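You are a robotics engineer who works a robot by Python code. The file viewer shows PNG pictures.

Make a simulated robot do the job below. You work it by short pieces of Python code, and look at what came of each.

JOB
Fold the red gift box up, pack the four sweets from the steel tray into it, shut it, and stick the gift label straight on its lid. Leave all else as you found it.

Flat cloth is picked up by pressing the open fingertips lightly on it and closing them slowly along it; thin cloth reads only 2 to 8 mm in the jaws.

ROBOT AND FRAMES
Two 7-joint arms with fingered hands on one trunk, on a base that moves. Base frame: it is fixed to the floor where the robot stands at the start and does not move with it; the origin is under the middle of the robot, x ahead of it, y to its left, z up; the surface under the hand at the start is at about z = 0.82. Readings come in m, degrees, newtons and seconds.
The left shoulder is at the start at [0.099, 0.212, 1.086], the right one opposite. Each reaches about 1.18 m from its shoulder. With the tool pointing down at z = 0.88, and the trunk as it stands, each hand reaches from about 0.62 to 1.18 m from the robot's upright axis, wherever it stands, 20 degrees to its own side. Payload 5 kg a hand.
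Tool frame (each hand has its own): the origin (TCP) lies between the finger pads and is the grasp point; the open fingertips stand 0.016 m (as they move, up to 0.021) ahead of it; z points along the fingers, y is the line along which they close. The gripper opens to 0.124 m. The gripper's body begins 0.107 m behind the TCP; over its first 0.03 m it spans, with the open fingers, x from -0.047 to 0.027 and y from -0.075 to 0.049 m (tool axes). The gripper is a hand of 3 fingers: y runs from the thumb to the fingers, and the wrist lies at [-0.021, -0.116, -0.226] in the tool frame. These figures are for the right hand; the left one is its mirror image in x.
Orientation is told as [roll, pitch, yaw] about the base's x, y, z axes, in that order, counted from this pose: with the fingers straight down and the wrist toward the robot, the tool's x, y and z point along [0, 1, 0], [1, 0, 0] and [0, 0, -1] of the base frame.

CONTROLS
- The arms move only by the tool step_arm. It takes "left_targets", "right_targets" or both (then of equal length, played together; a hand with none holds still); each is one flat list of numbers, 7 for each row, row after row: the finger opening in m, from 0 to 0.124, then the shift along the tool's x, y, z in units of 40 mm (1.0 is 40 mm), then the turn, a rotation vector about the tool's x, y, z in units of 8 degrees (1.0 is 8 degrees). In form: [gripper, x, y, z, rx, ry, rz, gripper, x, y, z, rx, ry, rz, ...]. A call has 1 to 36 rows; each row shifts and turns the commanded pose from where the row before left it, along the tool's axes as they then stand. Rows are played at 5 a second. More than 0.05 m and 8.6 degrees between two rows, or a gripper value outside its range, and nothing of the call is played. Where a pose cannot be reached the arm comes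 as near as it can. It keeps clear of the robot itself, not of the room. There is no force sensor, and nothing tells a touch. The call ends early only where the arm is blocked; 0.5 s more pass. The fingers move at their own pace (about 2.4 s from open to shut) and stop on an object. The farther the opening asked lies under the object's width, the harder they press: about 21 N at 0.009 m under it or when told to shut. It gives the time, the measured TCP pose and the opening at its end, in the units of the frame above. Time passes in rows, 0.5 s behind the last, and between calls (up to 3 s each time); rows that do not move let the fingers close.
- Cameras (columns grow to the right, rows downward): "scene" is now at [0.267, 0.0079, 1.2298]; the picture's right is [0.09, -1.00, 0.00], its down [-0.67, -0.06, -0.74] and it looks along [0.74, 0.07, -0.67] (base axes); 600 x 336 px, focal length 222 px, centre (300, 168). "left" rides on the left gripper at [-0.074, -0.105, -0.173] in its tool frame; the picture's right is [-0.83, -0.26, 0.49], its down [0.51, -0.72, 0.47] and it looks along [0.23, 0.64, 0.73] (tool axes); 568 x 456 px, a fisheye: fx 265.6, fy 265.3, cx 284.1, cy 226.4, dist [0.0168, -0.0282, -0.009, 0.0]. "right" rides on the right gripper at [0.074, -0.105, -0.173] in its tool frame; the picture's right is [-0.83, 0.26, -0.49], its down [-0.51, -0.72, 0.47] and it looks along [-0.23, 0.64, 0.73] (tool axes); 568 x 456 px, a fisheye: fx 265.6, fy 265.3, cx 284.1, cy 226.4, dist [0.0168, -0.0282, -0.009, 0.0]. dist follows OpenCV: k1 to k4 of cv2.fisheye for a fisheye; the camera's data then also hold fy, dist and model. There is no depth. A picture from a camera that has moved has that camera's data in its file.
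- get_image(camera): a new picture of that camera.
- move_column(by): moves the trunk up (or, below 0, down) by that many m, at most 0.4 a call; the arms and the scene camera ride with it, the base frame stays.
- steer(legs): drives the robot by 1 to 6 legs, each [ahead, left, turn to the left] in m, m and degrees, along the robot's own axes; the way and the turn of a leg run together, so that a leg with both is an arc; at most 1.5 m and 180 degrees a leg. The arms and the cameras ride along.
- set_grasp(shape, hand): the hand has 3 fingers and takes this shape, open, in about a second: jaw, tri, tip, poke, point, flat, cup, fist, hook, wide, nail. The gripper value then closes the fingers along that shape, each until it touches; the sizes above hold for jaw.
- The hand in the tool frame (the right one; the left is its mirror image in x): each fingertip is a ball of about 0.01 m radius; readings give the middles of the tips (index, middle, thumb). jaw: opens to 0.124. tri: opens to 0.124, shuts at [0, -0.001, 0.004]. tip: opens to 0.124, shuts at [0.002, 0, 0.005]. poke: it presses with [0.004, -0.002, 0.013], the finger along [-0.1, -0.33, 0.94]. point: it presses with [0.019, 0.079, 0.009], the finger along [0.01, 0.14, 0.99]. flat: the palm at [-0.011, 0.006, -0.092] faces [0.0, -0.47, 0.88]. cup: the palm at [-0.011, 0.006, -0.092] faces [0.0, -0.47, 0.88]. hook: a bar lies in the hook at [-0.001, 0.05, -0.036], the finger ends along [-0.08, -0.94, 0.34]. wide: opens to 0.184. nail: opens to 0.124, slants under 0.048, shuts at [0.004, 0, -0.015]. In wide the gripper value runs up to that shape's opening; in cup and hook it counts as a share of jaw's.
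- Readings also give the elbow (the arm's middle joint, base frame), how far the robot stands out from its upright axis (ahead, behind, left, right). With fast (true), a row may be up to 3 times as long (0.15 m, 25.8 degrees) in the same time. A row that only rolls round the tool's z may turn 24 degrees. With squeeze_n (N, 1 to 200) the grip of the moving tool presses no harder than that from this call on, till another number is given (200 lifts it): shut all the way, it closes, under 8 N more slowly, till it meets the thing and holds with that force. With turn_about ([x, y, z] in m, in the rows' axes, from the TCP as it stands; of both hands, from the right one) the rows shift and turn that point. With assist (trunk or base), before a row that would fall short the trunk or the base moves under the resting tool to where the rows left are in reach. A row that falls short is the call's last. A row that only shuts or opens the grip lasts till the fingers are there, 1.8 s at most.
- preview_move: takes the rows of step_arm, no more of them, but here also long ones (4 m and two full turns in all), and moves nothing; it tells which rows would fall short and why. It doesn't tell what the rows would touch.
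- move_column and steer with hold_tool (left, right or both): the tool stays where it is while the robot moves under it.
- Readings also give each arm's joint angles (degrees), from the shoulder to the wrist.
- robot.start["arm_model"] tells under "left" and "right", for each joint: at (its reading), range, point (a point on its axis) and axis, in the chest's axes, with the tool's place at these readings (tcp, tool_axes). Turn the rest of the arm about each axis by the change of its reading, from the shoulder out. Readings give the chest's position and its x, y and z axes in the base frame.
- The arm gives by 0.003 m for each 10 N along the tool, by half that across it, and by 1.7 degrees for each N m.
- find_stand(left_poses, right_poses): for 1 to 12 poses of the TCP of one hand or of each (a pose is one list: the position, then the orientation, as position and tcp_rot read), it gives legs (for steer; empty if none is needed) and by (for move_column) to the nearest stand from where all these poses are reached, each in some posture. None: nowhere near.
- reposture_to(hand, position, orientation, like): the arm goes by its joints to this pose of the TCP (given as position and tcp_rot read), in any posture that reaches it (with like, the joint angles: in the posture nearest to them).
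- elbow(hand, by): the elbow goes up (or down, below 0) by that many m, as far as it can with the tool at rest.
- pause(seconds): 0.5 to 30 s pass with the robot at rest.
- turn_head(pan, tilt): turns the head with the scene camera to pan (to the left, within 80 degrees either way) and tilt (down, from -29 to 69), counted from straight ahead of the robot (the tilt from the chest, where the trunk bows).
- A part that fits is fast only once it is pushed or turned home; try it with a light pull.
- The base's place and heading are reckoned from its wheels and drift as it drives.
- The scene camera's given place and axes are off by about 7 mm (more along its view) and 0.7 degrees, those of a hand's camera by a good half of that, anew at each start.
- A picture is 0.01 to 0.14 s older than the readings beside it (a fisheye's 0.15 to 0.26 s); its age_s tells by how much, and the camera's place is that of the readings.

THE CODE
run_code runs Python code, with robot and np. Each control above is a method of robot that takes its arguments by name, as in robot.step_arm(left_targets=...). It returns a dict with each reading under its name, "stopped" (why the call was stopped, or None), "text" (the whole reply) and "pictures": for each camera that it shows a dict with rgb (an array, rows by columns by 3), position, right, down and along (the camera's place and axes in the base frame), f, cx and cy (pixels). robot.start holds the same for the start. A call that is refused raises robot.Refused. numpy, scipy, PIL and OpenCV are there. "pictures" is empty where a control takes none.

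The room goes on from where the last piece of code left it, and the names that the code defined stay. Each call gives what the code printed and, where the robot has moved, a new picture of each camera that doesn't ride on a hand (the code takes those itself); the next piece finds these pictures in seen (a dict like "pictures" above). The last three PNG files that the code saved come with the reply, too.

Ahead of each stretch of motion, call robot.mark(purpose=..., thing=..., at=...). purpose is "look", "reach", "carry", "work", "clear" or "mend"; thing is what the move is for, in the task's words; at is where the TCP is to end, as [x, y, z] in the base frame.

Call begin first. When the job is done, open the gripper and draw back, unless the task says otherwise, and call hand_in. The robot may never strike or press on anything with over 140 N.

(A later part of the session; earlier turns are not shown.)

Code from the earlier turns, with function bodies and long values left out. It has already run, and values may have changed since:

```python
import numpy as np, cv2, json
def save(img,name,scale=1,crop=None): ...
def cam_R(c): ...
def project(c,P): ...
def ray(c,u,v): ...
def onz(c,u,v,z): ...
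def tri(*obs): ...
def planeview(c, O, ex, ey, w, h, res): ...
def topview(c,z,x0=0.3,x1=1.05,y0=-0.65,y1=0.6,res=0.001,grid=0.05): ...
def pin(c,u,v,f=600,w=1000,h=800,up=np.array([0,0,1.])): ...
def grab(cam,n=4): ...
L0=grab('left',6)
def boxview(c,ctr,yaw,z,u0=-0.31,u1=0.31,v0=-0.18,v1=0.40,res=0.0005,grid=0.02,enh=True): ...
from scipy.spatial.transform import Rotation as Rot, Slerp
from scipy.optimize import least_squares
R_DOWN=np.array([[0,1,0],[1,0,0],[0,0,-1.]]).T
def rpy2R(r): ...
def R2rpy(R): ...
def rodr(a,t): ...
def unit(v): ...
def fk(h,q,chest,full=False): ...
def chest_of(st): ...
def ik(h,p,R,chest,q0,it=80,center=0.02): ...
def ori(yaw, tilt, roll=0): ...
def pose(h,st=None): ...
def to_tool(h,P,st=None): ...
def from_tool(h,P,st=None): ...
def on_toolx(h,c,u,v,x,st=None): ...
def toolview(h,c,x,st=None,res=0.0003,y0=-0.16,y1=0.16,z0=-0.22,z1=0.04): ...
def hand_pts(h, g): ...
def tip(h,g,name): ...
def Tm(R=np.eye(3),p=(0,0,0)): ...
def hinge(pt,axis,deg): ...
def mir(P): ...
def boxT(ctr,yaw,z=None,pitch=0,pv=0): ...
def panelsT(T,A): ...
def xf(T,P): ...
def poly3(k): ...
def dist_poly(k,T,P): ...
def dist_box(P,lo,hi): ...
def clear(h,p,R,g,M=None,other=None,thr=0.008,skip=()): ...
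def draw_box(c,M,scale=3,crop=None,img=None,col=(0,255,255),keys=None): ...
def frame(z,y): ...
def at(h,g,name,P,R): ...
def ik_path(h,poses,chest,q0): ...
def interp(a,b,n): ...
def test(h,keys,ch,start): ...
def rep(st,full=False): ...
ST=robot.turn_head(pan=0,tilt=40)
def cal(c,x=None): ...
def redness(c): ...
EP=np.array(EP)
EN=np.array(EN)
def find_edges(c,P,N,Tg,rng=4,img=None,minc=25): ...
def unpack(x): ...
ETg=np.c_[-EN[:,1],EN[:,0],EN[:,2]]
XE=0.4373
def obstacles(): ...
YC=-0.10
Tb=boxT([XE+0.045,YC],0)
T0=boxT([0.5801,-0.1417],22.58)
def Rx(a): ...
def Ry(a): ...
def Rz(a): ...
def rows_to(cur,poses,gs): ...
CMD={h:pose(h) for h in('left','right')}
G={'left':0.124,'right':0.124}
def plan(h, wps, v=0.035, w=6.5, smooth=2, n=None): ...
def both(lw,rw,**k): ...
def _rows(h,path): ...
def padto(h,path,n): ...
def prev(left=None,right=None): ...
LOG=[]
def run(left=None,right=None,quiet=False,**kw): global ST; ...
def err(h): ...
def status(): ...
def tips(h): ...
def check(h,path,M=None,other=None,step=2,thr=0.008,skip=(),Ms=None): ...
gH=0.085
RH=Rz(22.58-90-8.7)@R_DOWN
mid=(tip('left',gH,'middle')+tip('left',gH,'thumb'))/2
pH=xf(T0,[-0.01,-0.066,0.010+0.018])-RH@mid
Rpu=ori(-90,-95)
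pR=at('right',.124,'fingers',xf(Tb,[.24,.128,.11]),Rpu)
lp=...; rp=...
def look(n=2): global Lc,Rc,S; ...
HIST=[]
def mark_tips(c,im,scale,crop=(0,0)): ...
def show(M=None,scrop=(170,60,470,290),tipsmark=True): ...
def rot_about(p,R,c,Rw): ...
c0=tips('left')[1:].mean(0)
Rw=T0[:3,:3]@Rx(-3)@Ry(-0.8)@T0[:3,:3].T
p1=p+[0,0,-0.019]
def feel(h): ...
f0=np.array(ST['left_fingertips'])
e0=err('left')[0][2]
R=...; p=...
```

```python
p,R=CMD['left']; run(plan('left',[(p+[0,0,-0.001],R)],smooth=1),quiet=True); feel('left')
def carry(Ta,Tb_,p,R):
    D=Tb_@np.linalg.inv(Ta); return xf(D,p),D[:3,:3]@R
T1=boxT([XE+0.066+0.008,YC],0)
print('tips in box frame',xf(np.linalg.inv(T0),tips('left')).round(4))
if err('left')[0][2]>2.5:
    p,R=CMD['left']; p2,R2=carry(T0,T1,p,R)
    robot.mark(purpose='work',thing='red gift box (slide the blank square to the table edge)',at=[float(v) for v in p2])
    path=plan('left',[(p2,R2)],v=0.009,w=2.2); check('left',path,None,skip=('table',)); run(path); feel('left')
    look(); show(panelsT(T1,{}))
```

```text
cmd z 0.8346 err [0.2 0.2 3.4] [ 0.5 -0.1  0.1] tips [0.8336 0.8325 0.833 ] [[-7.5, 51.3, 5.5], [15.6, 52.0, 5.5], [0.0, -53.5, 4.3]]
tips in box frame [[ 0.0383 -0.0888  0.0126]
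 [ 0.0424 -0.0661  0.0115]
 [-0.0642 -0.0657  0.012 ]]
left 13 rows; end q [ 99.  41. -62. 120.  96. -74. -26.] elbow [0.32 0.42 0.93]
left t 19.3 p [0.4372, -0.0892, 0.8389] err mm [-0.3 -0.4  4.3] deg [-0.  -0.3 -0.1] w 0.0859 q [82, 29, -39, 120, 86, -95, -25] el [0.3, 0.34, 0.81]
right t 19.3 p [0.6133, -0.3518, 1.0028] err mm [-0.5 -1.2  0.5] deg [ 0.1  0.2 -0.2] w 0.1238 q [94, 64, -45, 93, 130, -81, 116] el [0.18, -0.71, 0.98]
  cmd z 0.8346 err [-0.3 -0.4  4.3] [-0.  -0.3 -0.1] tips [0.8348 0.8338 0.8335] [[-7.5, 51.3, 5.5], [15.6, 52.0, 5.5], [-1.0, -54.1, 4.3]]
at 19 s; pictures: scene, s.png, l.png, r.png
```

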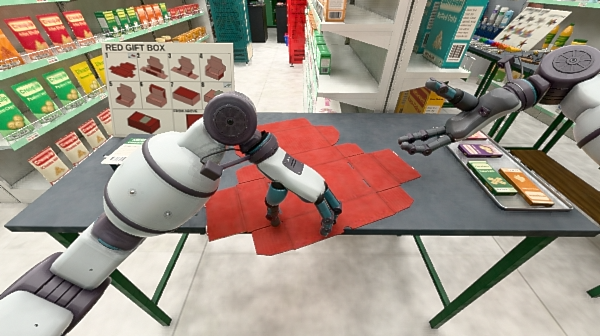

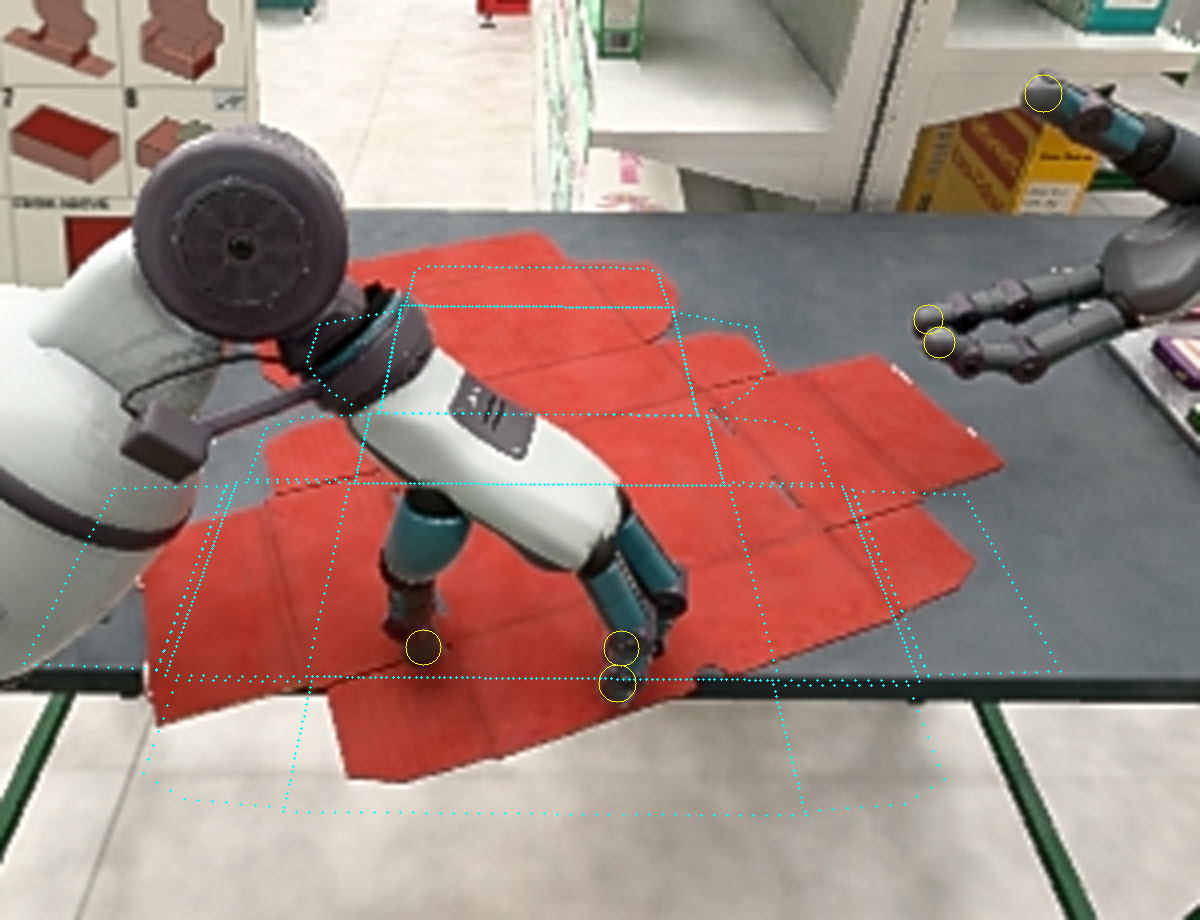

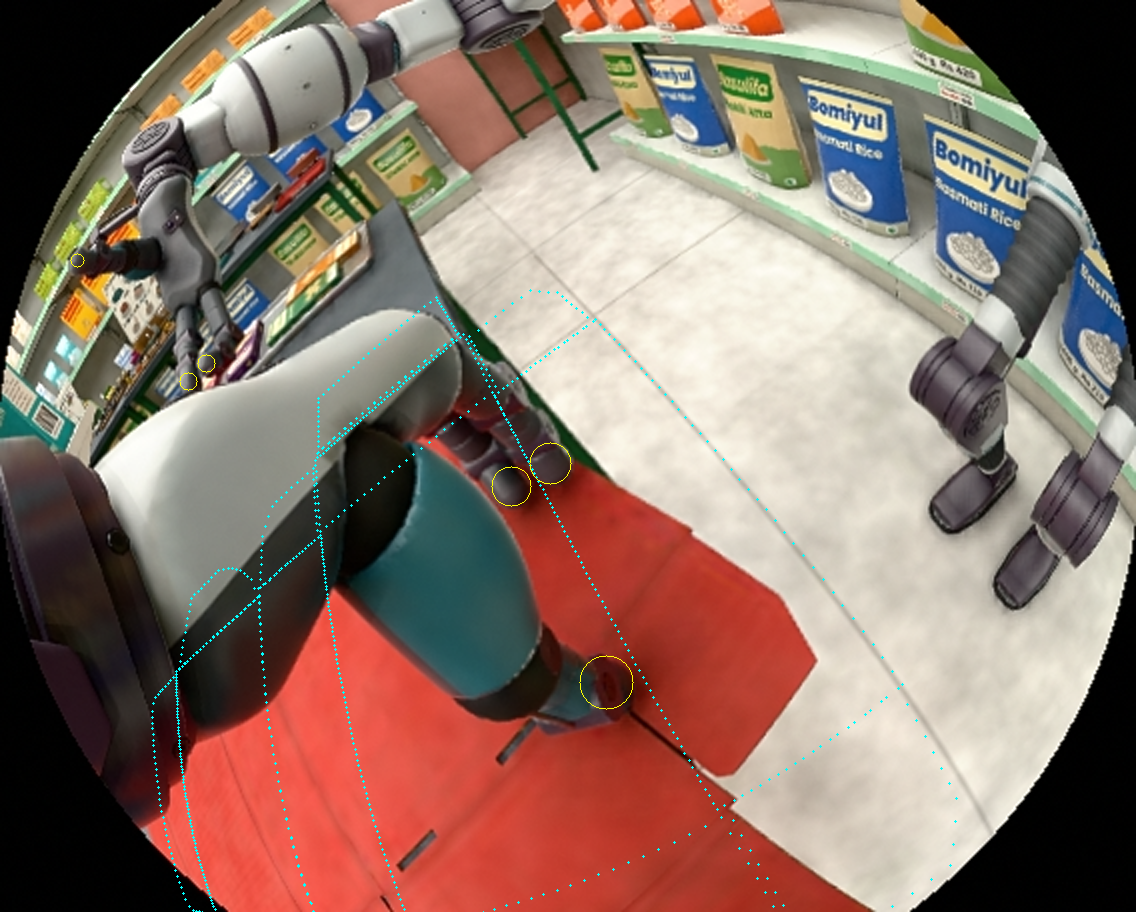

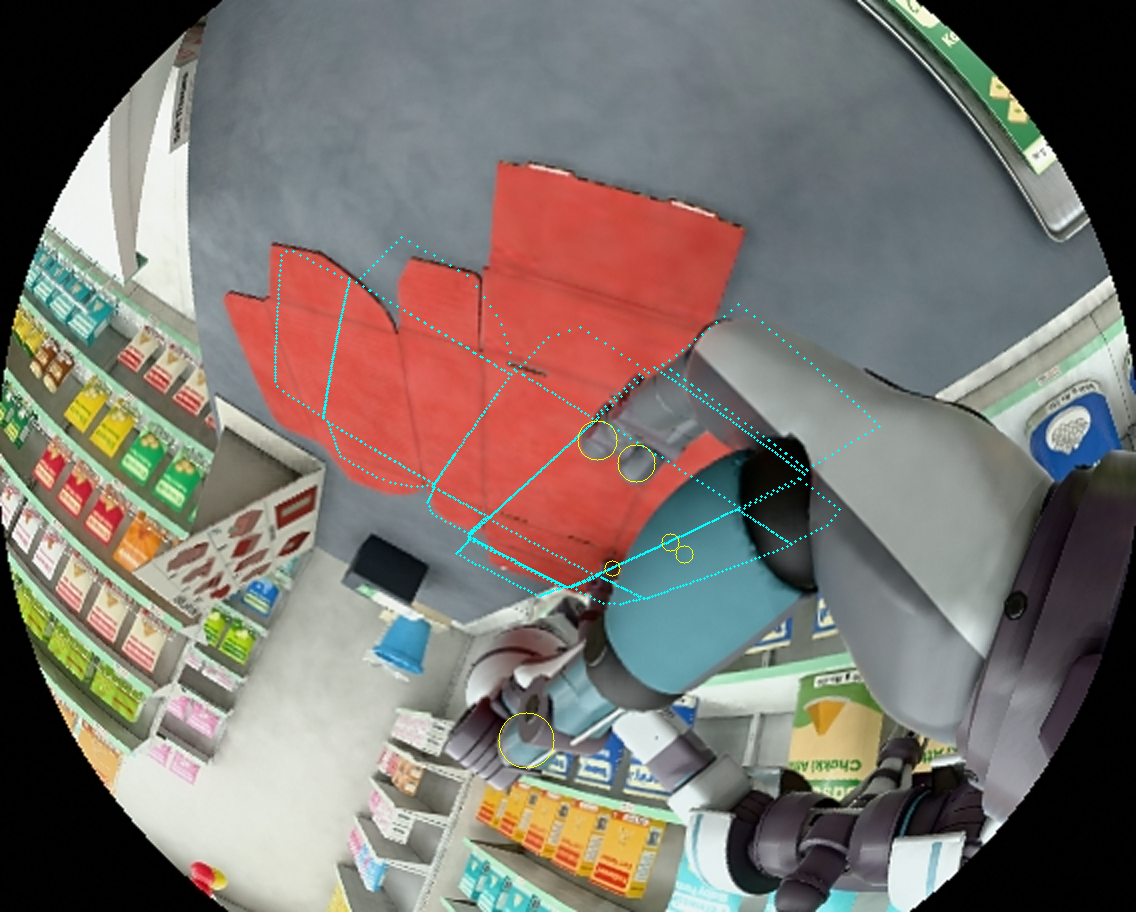

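```python
def fit_flat(cams,T,rngs=(10,5,3)):
    yaw=np.degrees(np.arctan2(T[1,1],T[0,1])); x=np.r_[T[0,3],T[1,3],yaw]
    for rng in rngs:
        T=boxT(x[:2],x[2],0.8214); obs=[find_edges(c,xf(T,EP*0.997),EN@T[:3,:3].T,ETg@T[:3,:3].T,rng) for c in cams]
        f=lambda x: np.concatenate([(((project(c,xf(boxT(x[:2],x[2],0.8214),EP*0.997))-q)*n).sum(1))[ok] for c,(q,n,ok) in zip(cams,obs)])
        x=least_squares(f,x,loss='cauchy',f_scale=0.7,x_scale=[.001,.001,.1]).x
    print('fit',x.round(4),'median px',np.median(abs(f(x))).round(2),len(f(x))); return boxT(x[:2],x[2])
T0=fit_flat([S,Rc],T0)
p,R=CMD['left']
robot.mark(purpose='mend',thing='red gift box (take a new hold with the pads)',at=[float(v) for v in p+[0,0,0.015]])
run(plan('left',[(p+[0,0,0.015],R)]),quiet=True)
ST=robot.set_grasp(shape='wide',hand='left'); G['left']=0.184
status(); print(ST['left_fingertips'])
look(); show(panelsT(T0,{}))
```

```text
fit [ 0.5747 -0.1364 21.5765] median px 0.22 423
left t 21.1 p [0.4372, -0.0884, 0.8498] err mm [-0.3  0.4  0.2] deg [ 0.1  0.  -0.2] w 0.1756 q [83, 29, -39, 120, 87, -95, -24] el [0.31, 0.34, 0.81]
right t 21.1 p [0.6139, -0.3517, 1.0024] err mm [ 0.1 -1.1  0.1] deg [-0.   0.2  0. ] w 0.1238 q [94, 64, -45, 93, 130, -81, 116] el [0.18, -0.71, 0.98]
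[[-0.0076, 0.0981, -0.0176], [0.0162, 0.1001, -0.017], [0.0009, -0.1019, -0.0169]]
at 21 s; pictures: scene, s.png, l.png, r.png
```

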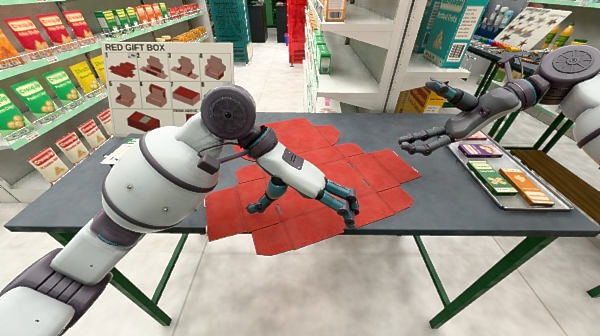

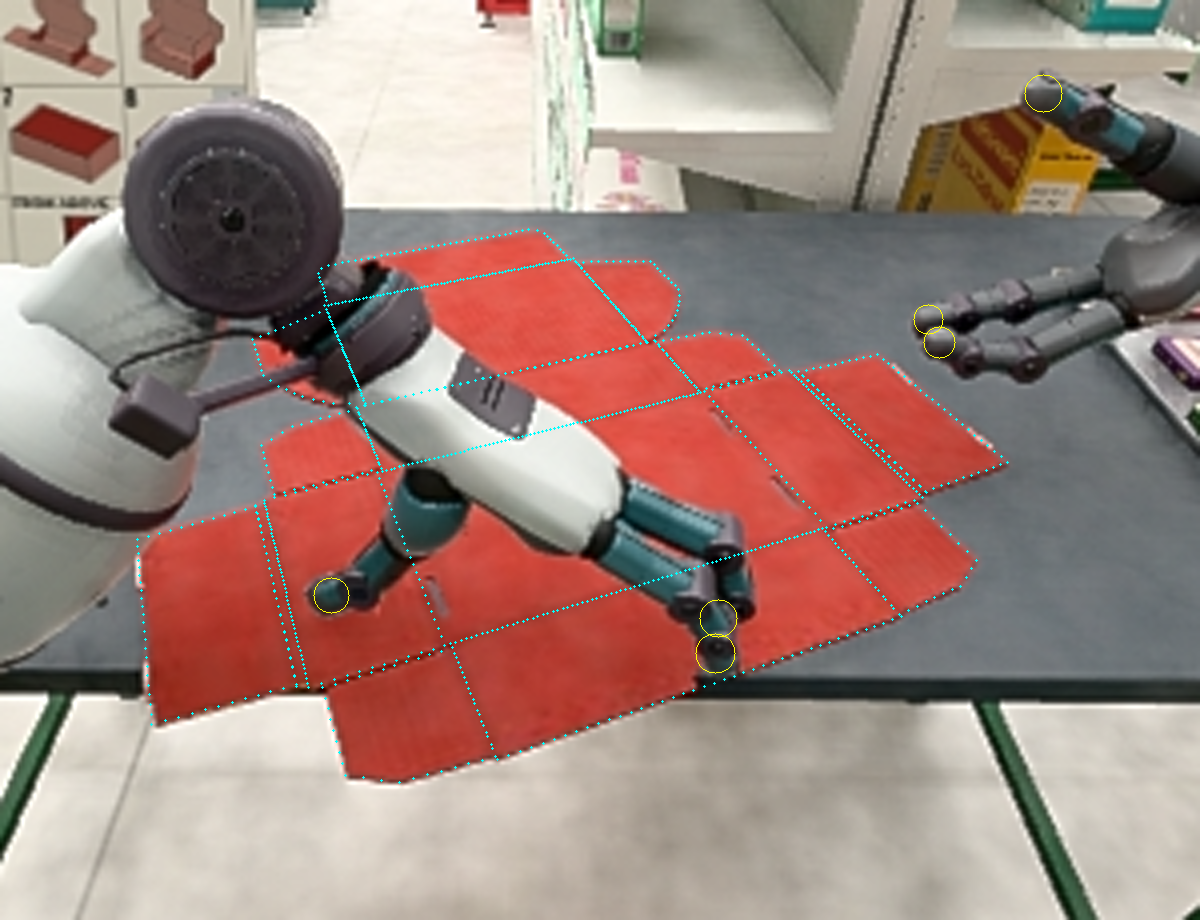

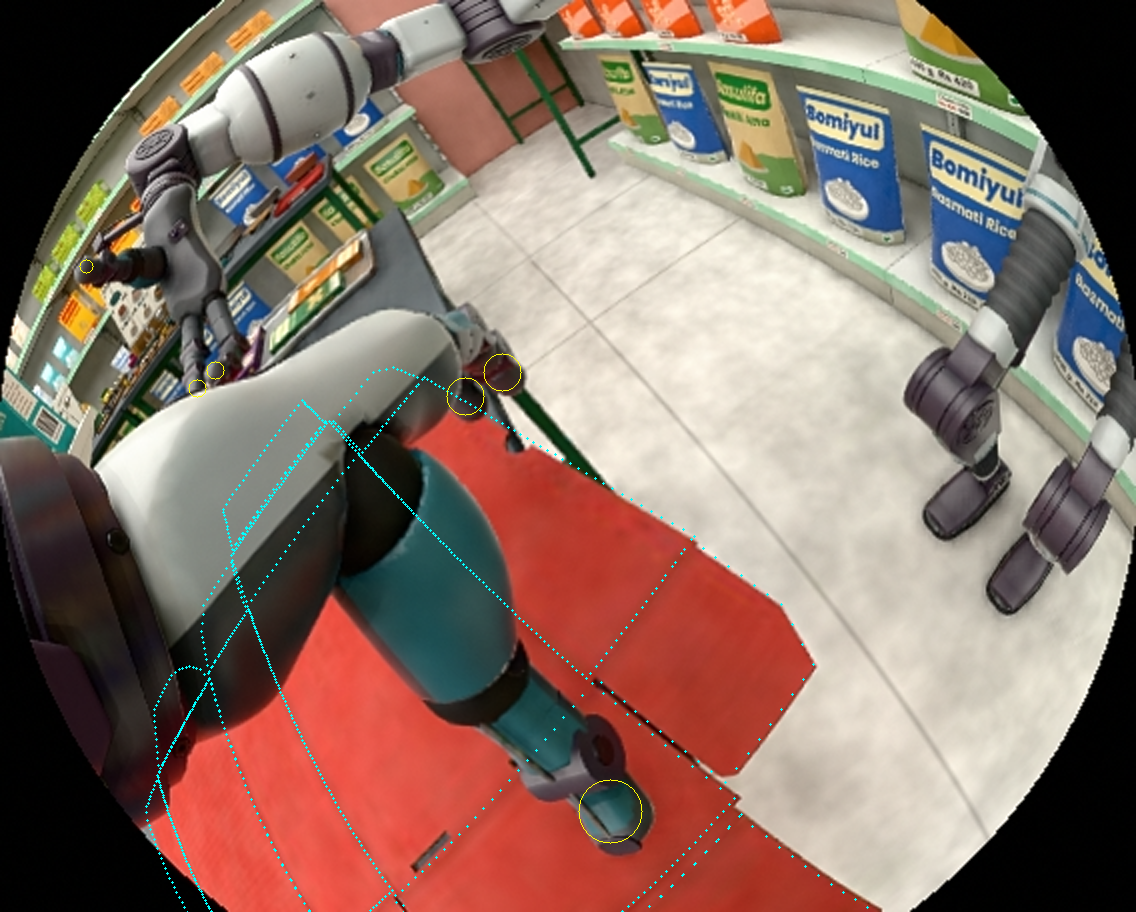

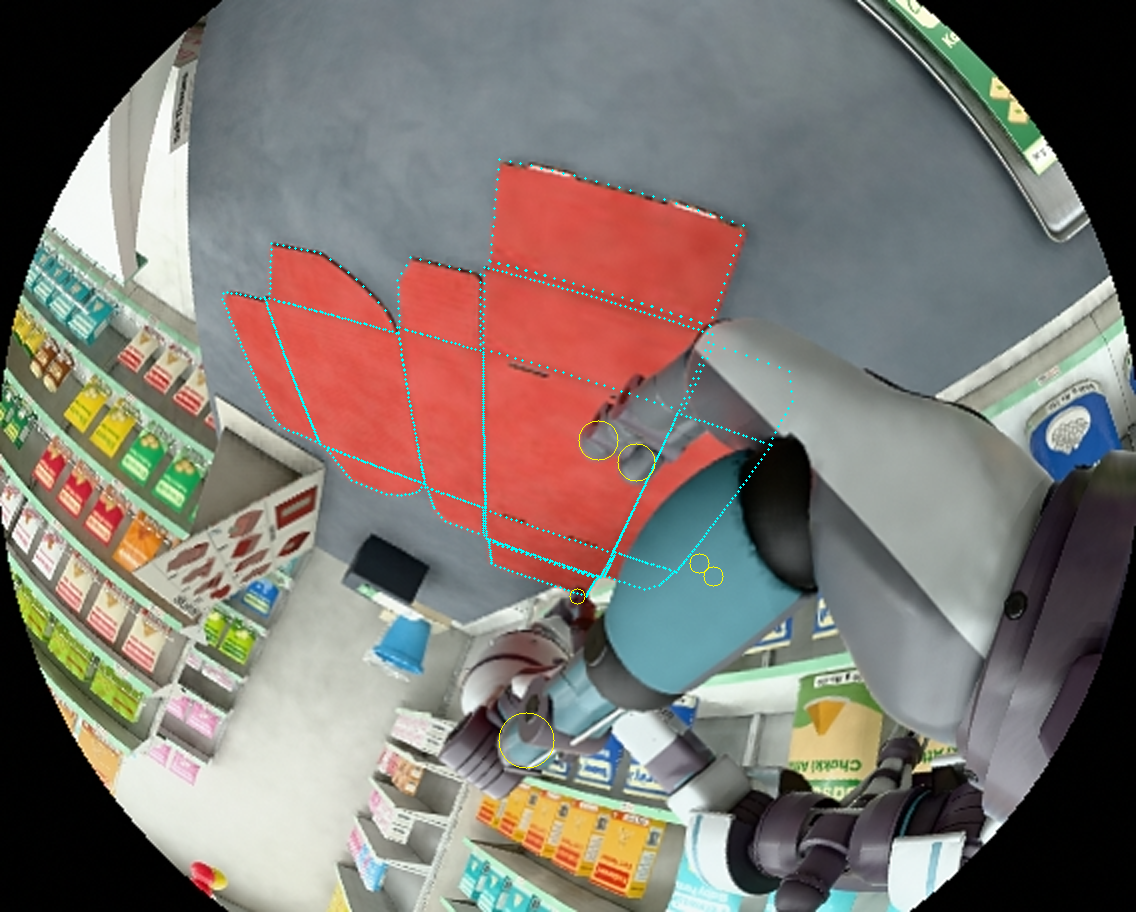

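```python
S=cal(grab('scene',6))
a=toolview('left',S,-0.008,res=0.0003,y0=-0.14,y1=0.14,z0=-0.14,z1=0.02); save(a,'a.png')
st=HIST[0][0]['st']
a=toolview('right',S,0.009,res=0.0002,y0=-0.11,y1=0.11,z0=-0.12,z1=0.03); save(a,'b.png')
Lz=grab('left',6)
save(np.hstack([cv2.resize(Lz['rgb'][360:440,270:350],None,fx=8,fy=8,interpolation=cv2.INTER_CUBIC),cv2.resize(L0['rgb'][315:395,260:340],None,fx=8,fy=8,interpolation=cv2.INTER_CUBIC)]),'c.png')
```

```text
at 21 s; pictures: a.png, b.png, c.png
```

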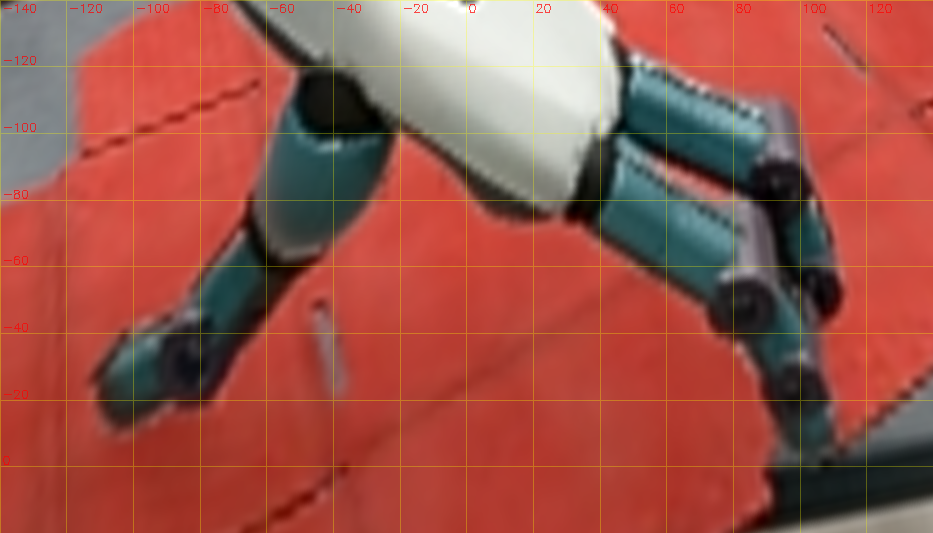

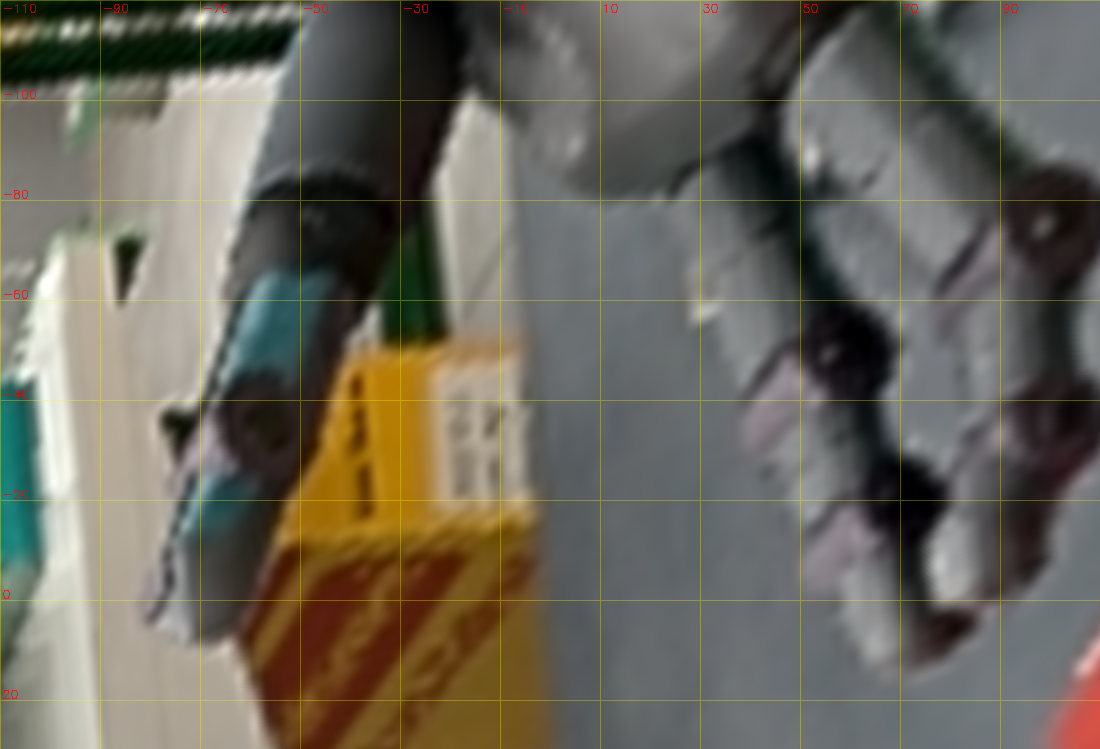

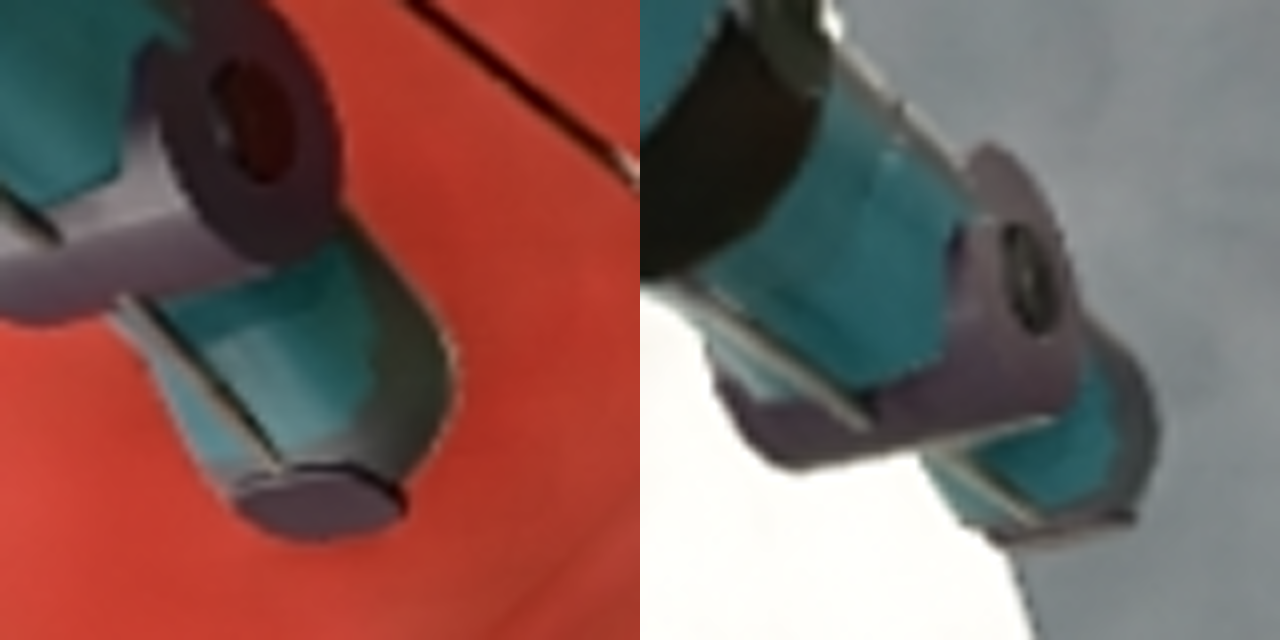

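```python
WIDE={'left':np.array(ST['left_fingertips'])}
_hand_pts_jaw=hand_pts
SHAPE={'left':'wide','right':'jaw'}
def chain(pts,rad,nm,C,Rr,Lb,step=0.01):
    k=0
    for (a,b),(ra,rb) in zip(zip(pts[:-1],pts[1:]),zip(rad[:-1],rad[1:])):
        a=np.array(a,float);b=np.array(b,float); n=max(1,int(round(np.linalg.norm(b-a)/step)))
        for f in np.arange(n)/n:
            C.append(a+(b-a)*f); Rr.append(ra+(rb-ra)*f); Lb.append(nm+('tip' if k==0 else str(k))); k+=1
def hand_pts(h,g):
    s=1 if h=='right' else -1; C=[];Rr=[];Lb=[]; yt=g/2+0.01
    ys=[0.0105,0.052,0.0715,0.100]
    def lerp(tab): return np.array([[np.interp(yt,ys,[t[j][i] for t in tab]) for i in range(2)] for j in range(len(tab[0]))])/1000
    # (y,z) of tip, DIP, PIP for shut, 0.085, open, wide
    idx=lerp([[(10,5),(19,-13),(33,-41)],[(51.3,5.5),(55,-14),(53,-43)],[(71.5,3.6),(66,-15),(57,-44)],[(98,-17.6),(95,-37),(83,-63)]])
    mdl=lerp([[(10,5),(24,-10),(42,-38)],[(52,5),(62,-13),(66,-44)],[(72,4.8),(77,-15),(72,-47)],[(100,-17),(102,-37),(89,-68)]])
    thb=lerp([[(-10.5,4),(-22,-20),(-34,-60)],[(-52.7,3.5),(-57,-23),(-52,-63)],[(-72,2),(-65,-24),(-52,-63)],[(-102,-17),(-84,-35),(-58,-66)]])
    chain([(0.0085,*idx[0]),(0.009,*idx[1]),(0.010,*idx[2]),(0.011,0.040,-0.092)],[0.010,0.0115,0.0125,0.013],'index',C,Rr,Lb)
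    chain([(-0.0155,*mdl[0]),(-0.018,*mdl[1]),(-0.021,*mdl[2]),(-0.023,0.042,-0.094)],[0.010,0.0115,0.0125,0.013],'middle',C,Rr,Lb)
    chain([(0,*thb[0]),(0,*thb[1]),(0,*thb[2]),(0,-0.040,-0.09),(0,-0.032,-0.12)],[0.010,0.0135,0.015,0.022,0.022],'thumb',C,Rr,Lb)
    for f in np.linspace(0,1,8):
        for x in(0.010,-0.008,-0.026-0.004*f):
            C.append([x,0.036-0.106*f,-0.100-0.058*f]); Rr.append(0.015+0.004*f); Lb.append('palm')
    C+= [[-0.021,-0.085,-0.172],[-0.021,-0.095,-0.198],[-0.021,-0.116,-0.226],[-0.021,-0.148,-0.268],[0.074,-0.107,-0.180],[0.04,-0.1,-0.185]]; Rr+=[0.042,0.042,0.045,0.062,0.024,0.012]; Lb+=['flange','flange','wrist','wrist','cam','cam']
    C=np.array(C,float); C[:,0]*=s
    return C,np.array(Rr),Lb
def two_point(h,ta,tb,Pa,Pb,lean):
    # tool points ta (thumb), tb (finger) onto the world line Pa->Pb, tool z down, leaned about that line
    e=unit(tb-ta); z=unit(np.array([0,0,1.])-e*e[2]); A=np.array([np.cross(e,z),e,z]).T
    E=unit(Pb-Pa); Z=unit(np.array([0,0,-1.])+E*E[2]); B=np.array([np.cross(E,Z),E,Z]).T
    R=rodr(E,np.radians(lean))@B@A.T
    return (Pa+Pb)/2-R@(ta+tb)/2,R
W=WIDE['left']
pH,RH=two_point('left',W[2],W[0],xf(T0,[-.11,-.066,0.012]),xf(T0,[.09,-.066,0.012]),15)
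print(xf(np.linalg.inv(T0),W@RH.T+pH).round(4), RH[:,2].round(2))
path=plan('left',[(pH+[0,0,0.02],RH),(pH,RH)],v=0.02); check('left',path,panelsT(T0,{}))
robot.mark(purpose='reach',thing='red gift box (press on its base)',at=[float(v) for v in pH-[0,0,0.006]])
run(path); feel('left')
for i in range(3):
    p,R=CMD['left']; run(plan('left',[(p+[0,0,-0.0025],R)],smooth=1),quiet=True); feel('left')
    if err('left')[0][2]>3: break
```

```text
[[ 0.0901 -0.066   0.012 ]
 [ 0.0911 -0.0428  0.0176]
 [-0.1101 -0.066   0.012 ]] [ 0.24  0.1  -0.97]
  left 7 ['table/indextip:3', 'base/indextip:1', 'F/indextip:5']
left 8 rows; end q [ 98.  32. -66. 124.  51. -76.  11.] elbow [0.35 0.36 0.9 ]
left t 23.3 p [0.5199, -0.1488, 0.8176] err mm [2.4 1.3 0.4] deg [0.  0.  0.2] w 0.1838 q [83, 24, -49, 123, 45, -89, 0] el [0.32, 0.3, 0.8]
right t 23.3 p [0.6139, -0.3515, 1.0025] err mm [ 0.1 -0.9  0.2] deg [-0.   0.2  0. ] w 0.1238 q [94, 64, -45, 93, 130, -81, 116] el [0.18, -0.71, 0.98]
  cmd z 0.8172 err [2.4 1.3 0.4] [0.  0.  0.2] tips [0.8347 0.8401 0.8367] [[-7.2, 101.3, -18.9], [16.3, 102.1, -18.2], [-0.1, -102.4, -20.5]]
  cmd z 0.8147 err [2.2 1.9 0.6] [0.  0.  0.1] tips [0.8324 0.8378 0.8344] [[-7.2, 101.3, -18.9], [16.3, 102.1, -18.2], [-0.1, -102.4, -20.5]]
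  cmd z 0.8122 err [ 0.5 -0.2  1.2] [0.  0.  0.1] tips [0.8305 0.8359 0.8326] [[-7.2, 101.3, -18.9], [16.3, 102.1, -18.2], [1.1, -103.5, -20.3]]
  cmd z 0.8097 err [ 0.4 -0.1  3.2] [-0.1 -0.   0.1] tips [0.8315 0.8356 0.8319] [[-7.9, 101.4, -20.5], [16.3, 102.1, -18.2], [1.1, -103.5, -20.3]]
at 25 s; pictures: scene
```

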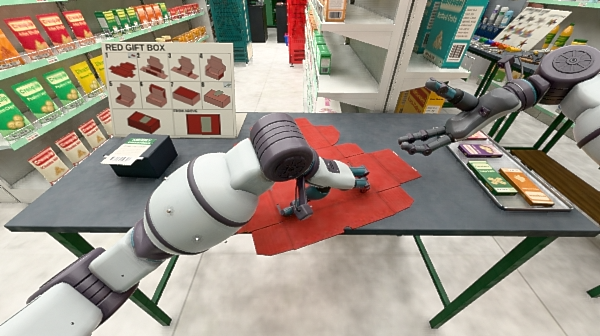

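```python
Ta=T0.copy(); Pa=CMD['left']
def lerpT(Ta,Tb_,f):
    ya=np.degrees(np.arctan2(Ta[1,1],Ta[0,1])); yb=np.degrees(np.arctan2(Tb_[1,1],Tb_[0,1]))
    return boxT(Ta[:2,3]+(Tb_[:2,3]-Ta[:2,3])*f,ya+(yb-ya)*f)
Tn=lerpT(Ta,T1,0.3)
p2,R2=carry(Ta,Tn,*Pa)
robot.mark(purpose='work',thing='red gift box (slide the blank square to the table edge)',at=[float(v) for v in carry(Ta,T1,*Pa)[0]])
run(plan('left',[(p2,R2)],v=0.007,w=1.8)); feel('left')
look(); show(panelsT(Tn,{})); Tc=fit_flat([S,Rc],Tn); print(Tn[:2,3])
```

```text
left t 26.3 p [0.4977, -0.1325, 0.8134] err mm [0.4 0.1 3.7] deg [-0.1  0.1 -0. ] w 0.1837 q [82, 27, -48, 126, 50, -87, -6] el [0.3, 0.32, 0.8]
right t 26.3 p [0.6136, -0.3518, 1.0024] err mm [-0.2 -1.2  0.1] deg [ 0.1  0.2 -0.2] w 0.1238 q [94, 64, -45, 93, 130, -81, 116] el [0.18, -0.71, 0.98]
  cmd z 0.8097 err [0.4 0.1 3.7] [-0.1  0.1 -0. ] tips [0.8315 0.8361 0.8318] [[-7.8, 101.9, -19.9], [16.3, 102.1, -18.2], [0.1, -102.8, -19.9]]
fit [ 0.5683 -0.1317 20.0348] median px 0.23 364
[ 0.55568409 -0.12548978]
at 26 s; pictures: scene, s.png, l.png, r.png
```

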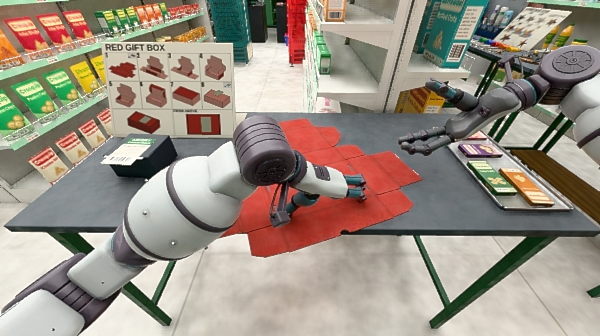

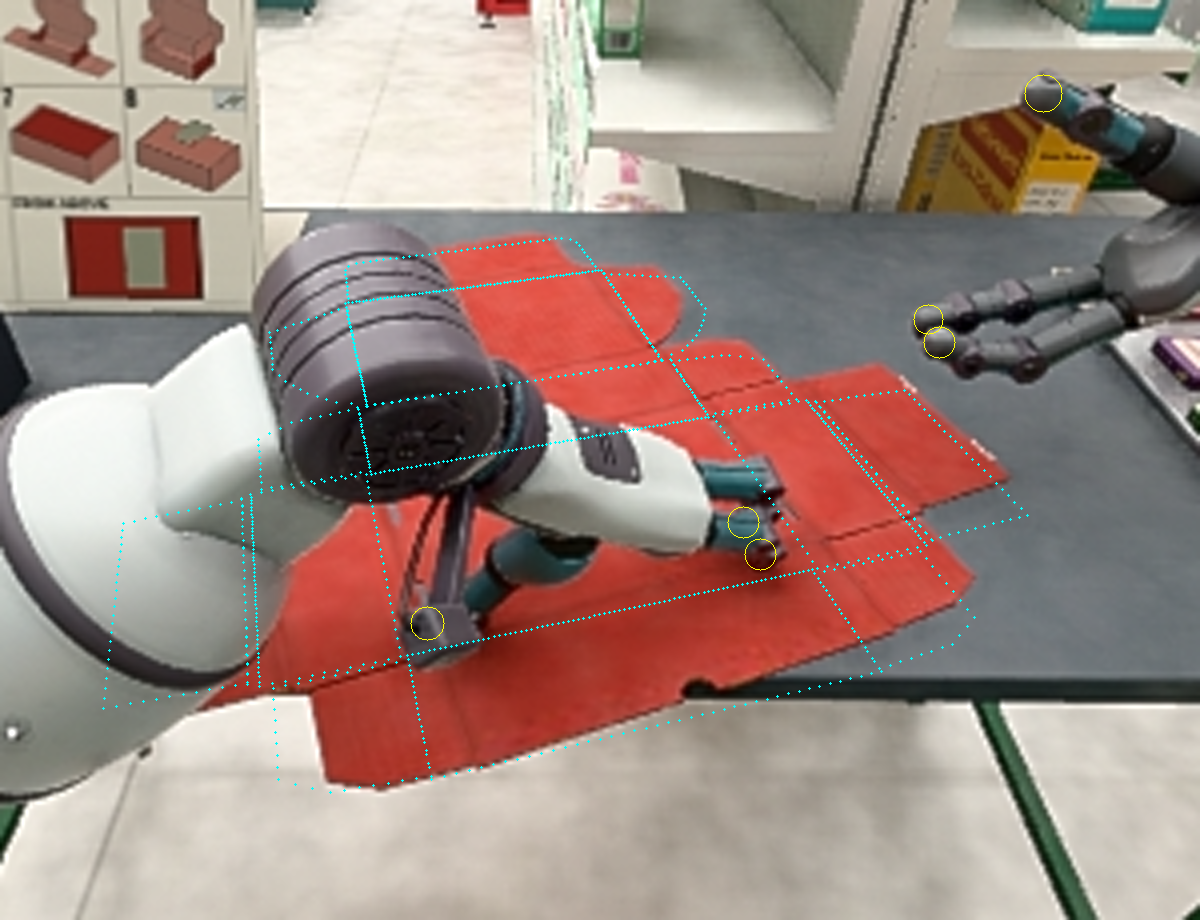

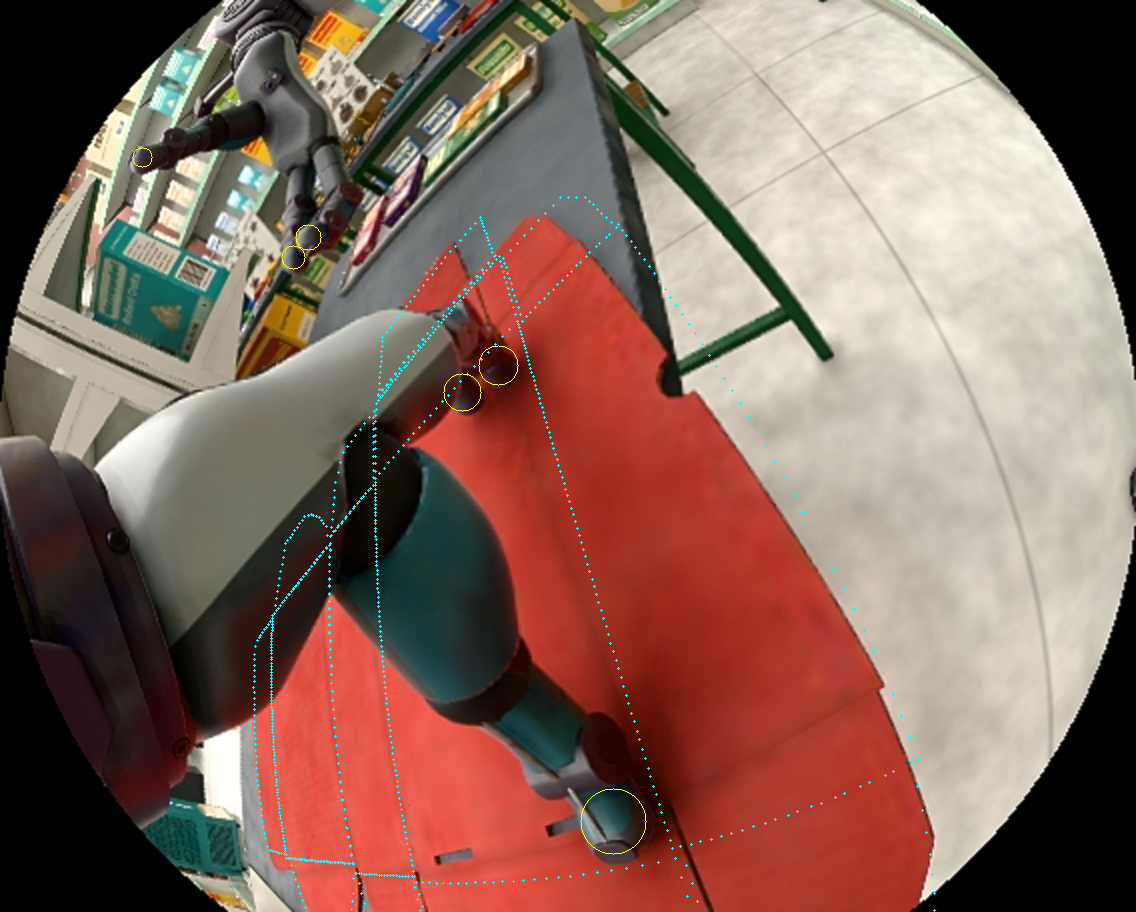

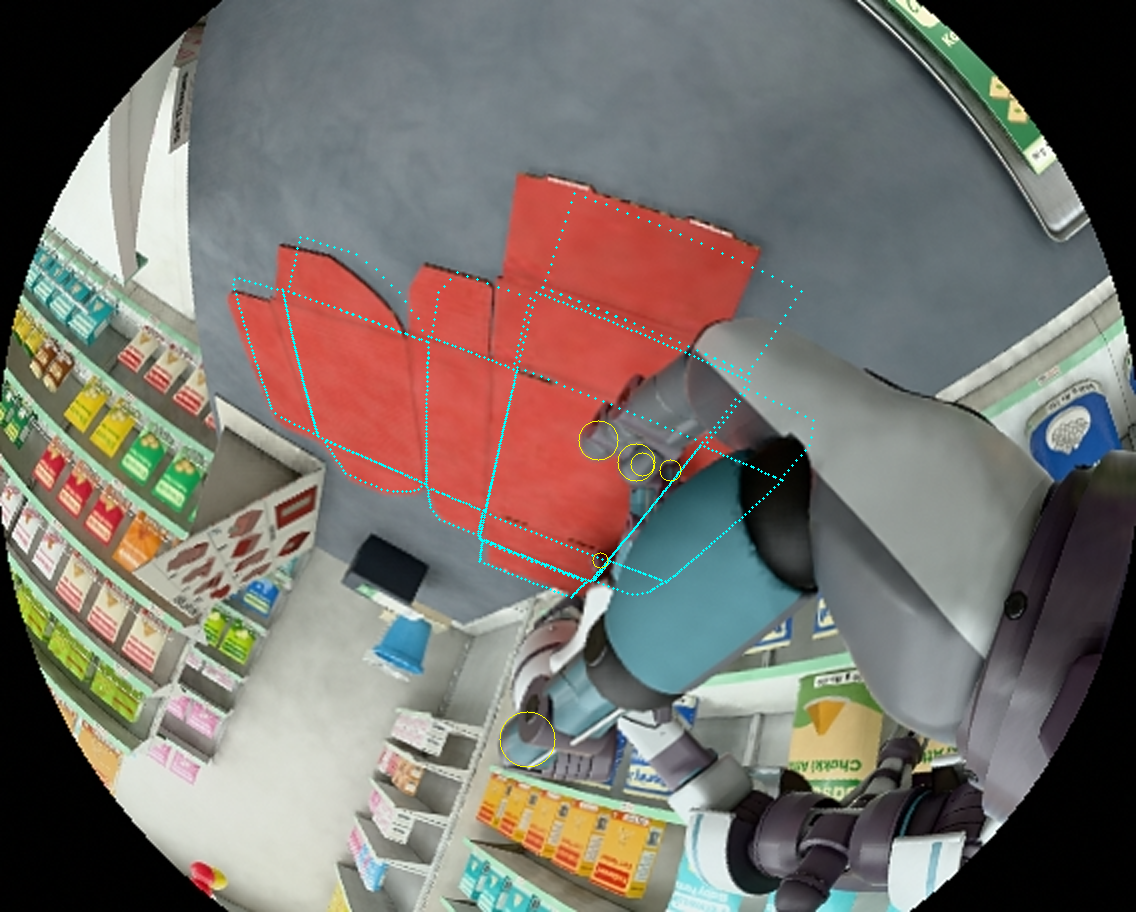

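```python
Ta=Tc.copy(); print(xf(np.linalg.inv(Ta),tips('left')).round(4))
p,R=CMD['left']; run(plan('left',[(p+[0,0,-0.004],R)],v=0.002,smooth=1),quiet=True); feel('left')
Pa=CMD['left']; Tn=lerpT(Ta,T1,0.25)
p2,R2=carry(Ta,Tn,*Pa)
run(plan('left',[(p2,R2)],v=0.003,w=0.7)); feel('left')
look(); Tc=fit_flat([S,Rc],lerpT(Ta,Tn,0.6)); print(Tn[:2,3],np.degrees(np.arctan2(Tn[1,1],Tn[0,1]))); show(panelsT(Tc,{}))
print(xf(np.linalg.inv(Tc),tips('left')).round(4))
```

```text
[[ 0.0776 -0.0837  0.0105]
 [ 0.0788 -0.06    0.0151]
 [-0.1265 -0.067   0.0108]]
  cmd z 0.8057 err [-0.1  0.2  7.3] [-0.2  0.1  0.1] tips [0.8313 0.8358 0.831 ] [[-7.8, 101.9, -19.9], [16.3, 102.1, -18.2], [0.2, -104.3, -19.7]]
left t 29.2 p [0.4838, -0.1199, 0.8138] err mm [ 0.5 -1.4  8.1] deg [-0.3  0.   0.7] w 0.1837 q [81, 30, -47, 128, 54, -85, -9] el [0.29, 0.35, 0.8]
right t 29.2 p [0.6132, -0.3524, 1.0035] err mm [-0.6 -1.8  1.2] deg [ 0.1  0.2 -0.3] w 0.1238 q [94, 64, -45, 93, 130, -81, 116] el [0.18, -0.71, 0.98]
  cmd z 0.8057 err [ 0.5 -1.4  8.1] [-0.3  0.   0.7] tips [0.8307 0.8368 0.8316] [[-8.5, 101.1, -18.5], [16.3, 102.1, -18.2], [0.2, -103.2, -19.7]]
fit [ 0.5571 -0.1261 17.1195] median px 0.24 373
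[ 0.55402601 -0.12379244] 15.026071890845259
[[ 0.0723 -0.088   0.0097]
 [ 0.0749 -0.0641  0.0158]
 [-0.131  -0.066   0.0106]]
at 29 s; pictures: scene, s.png, l.png, r.png
```

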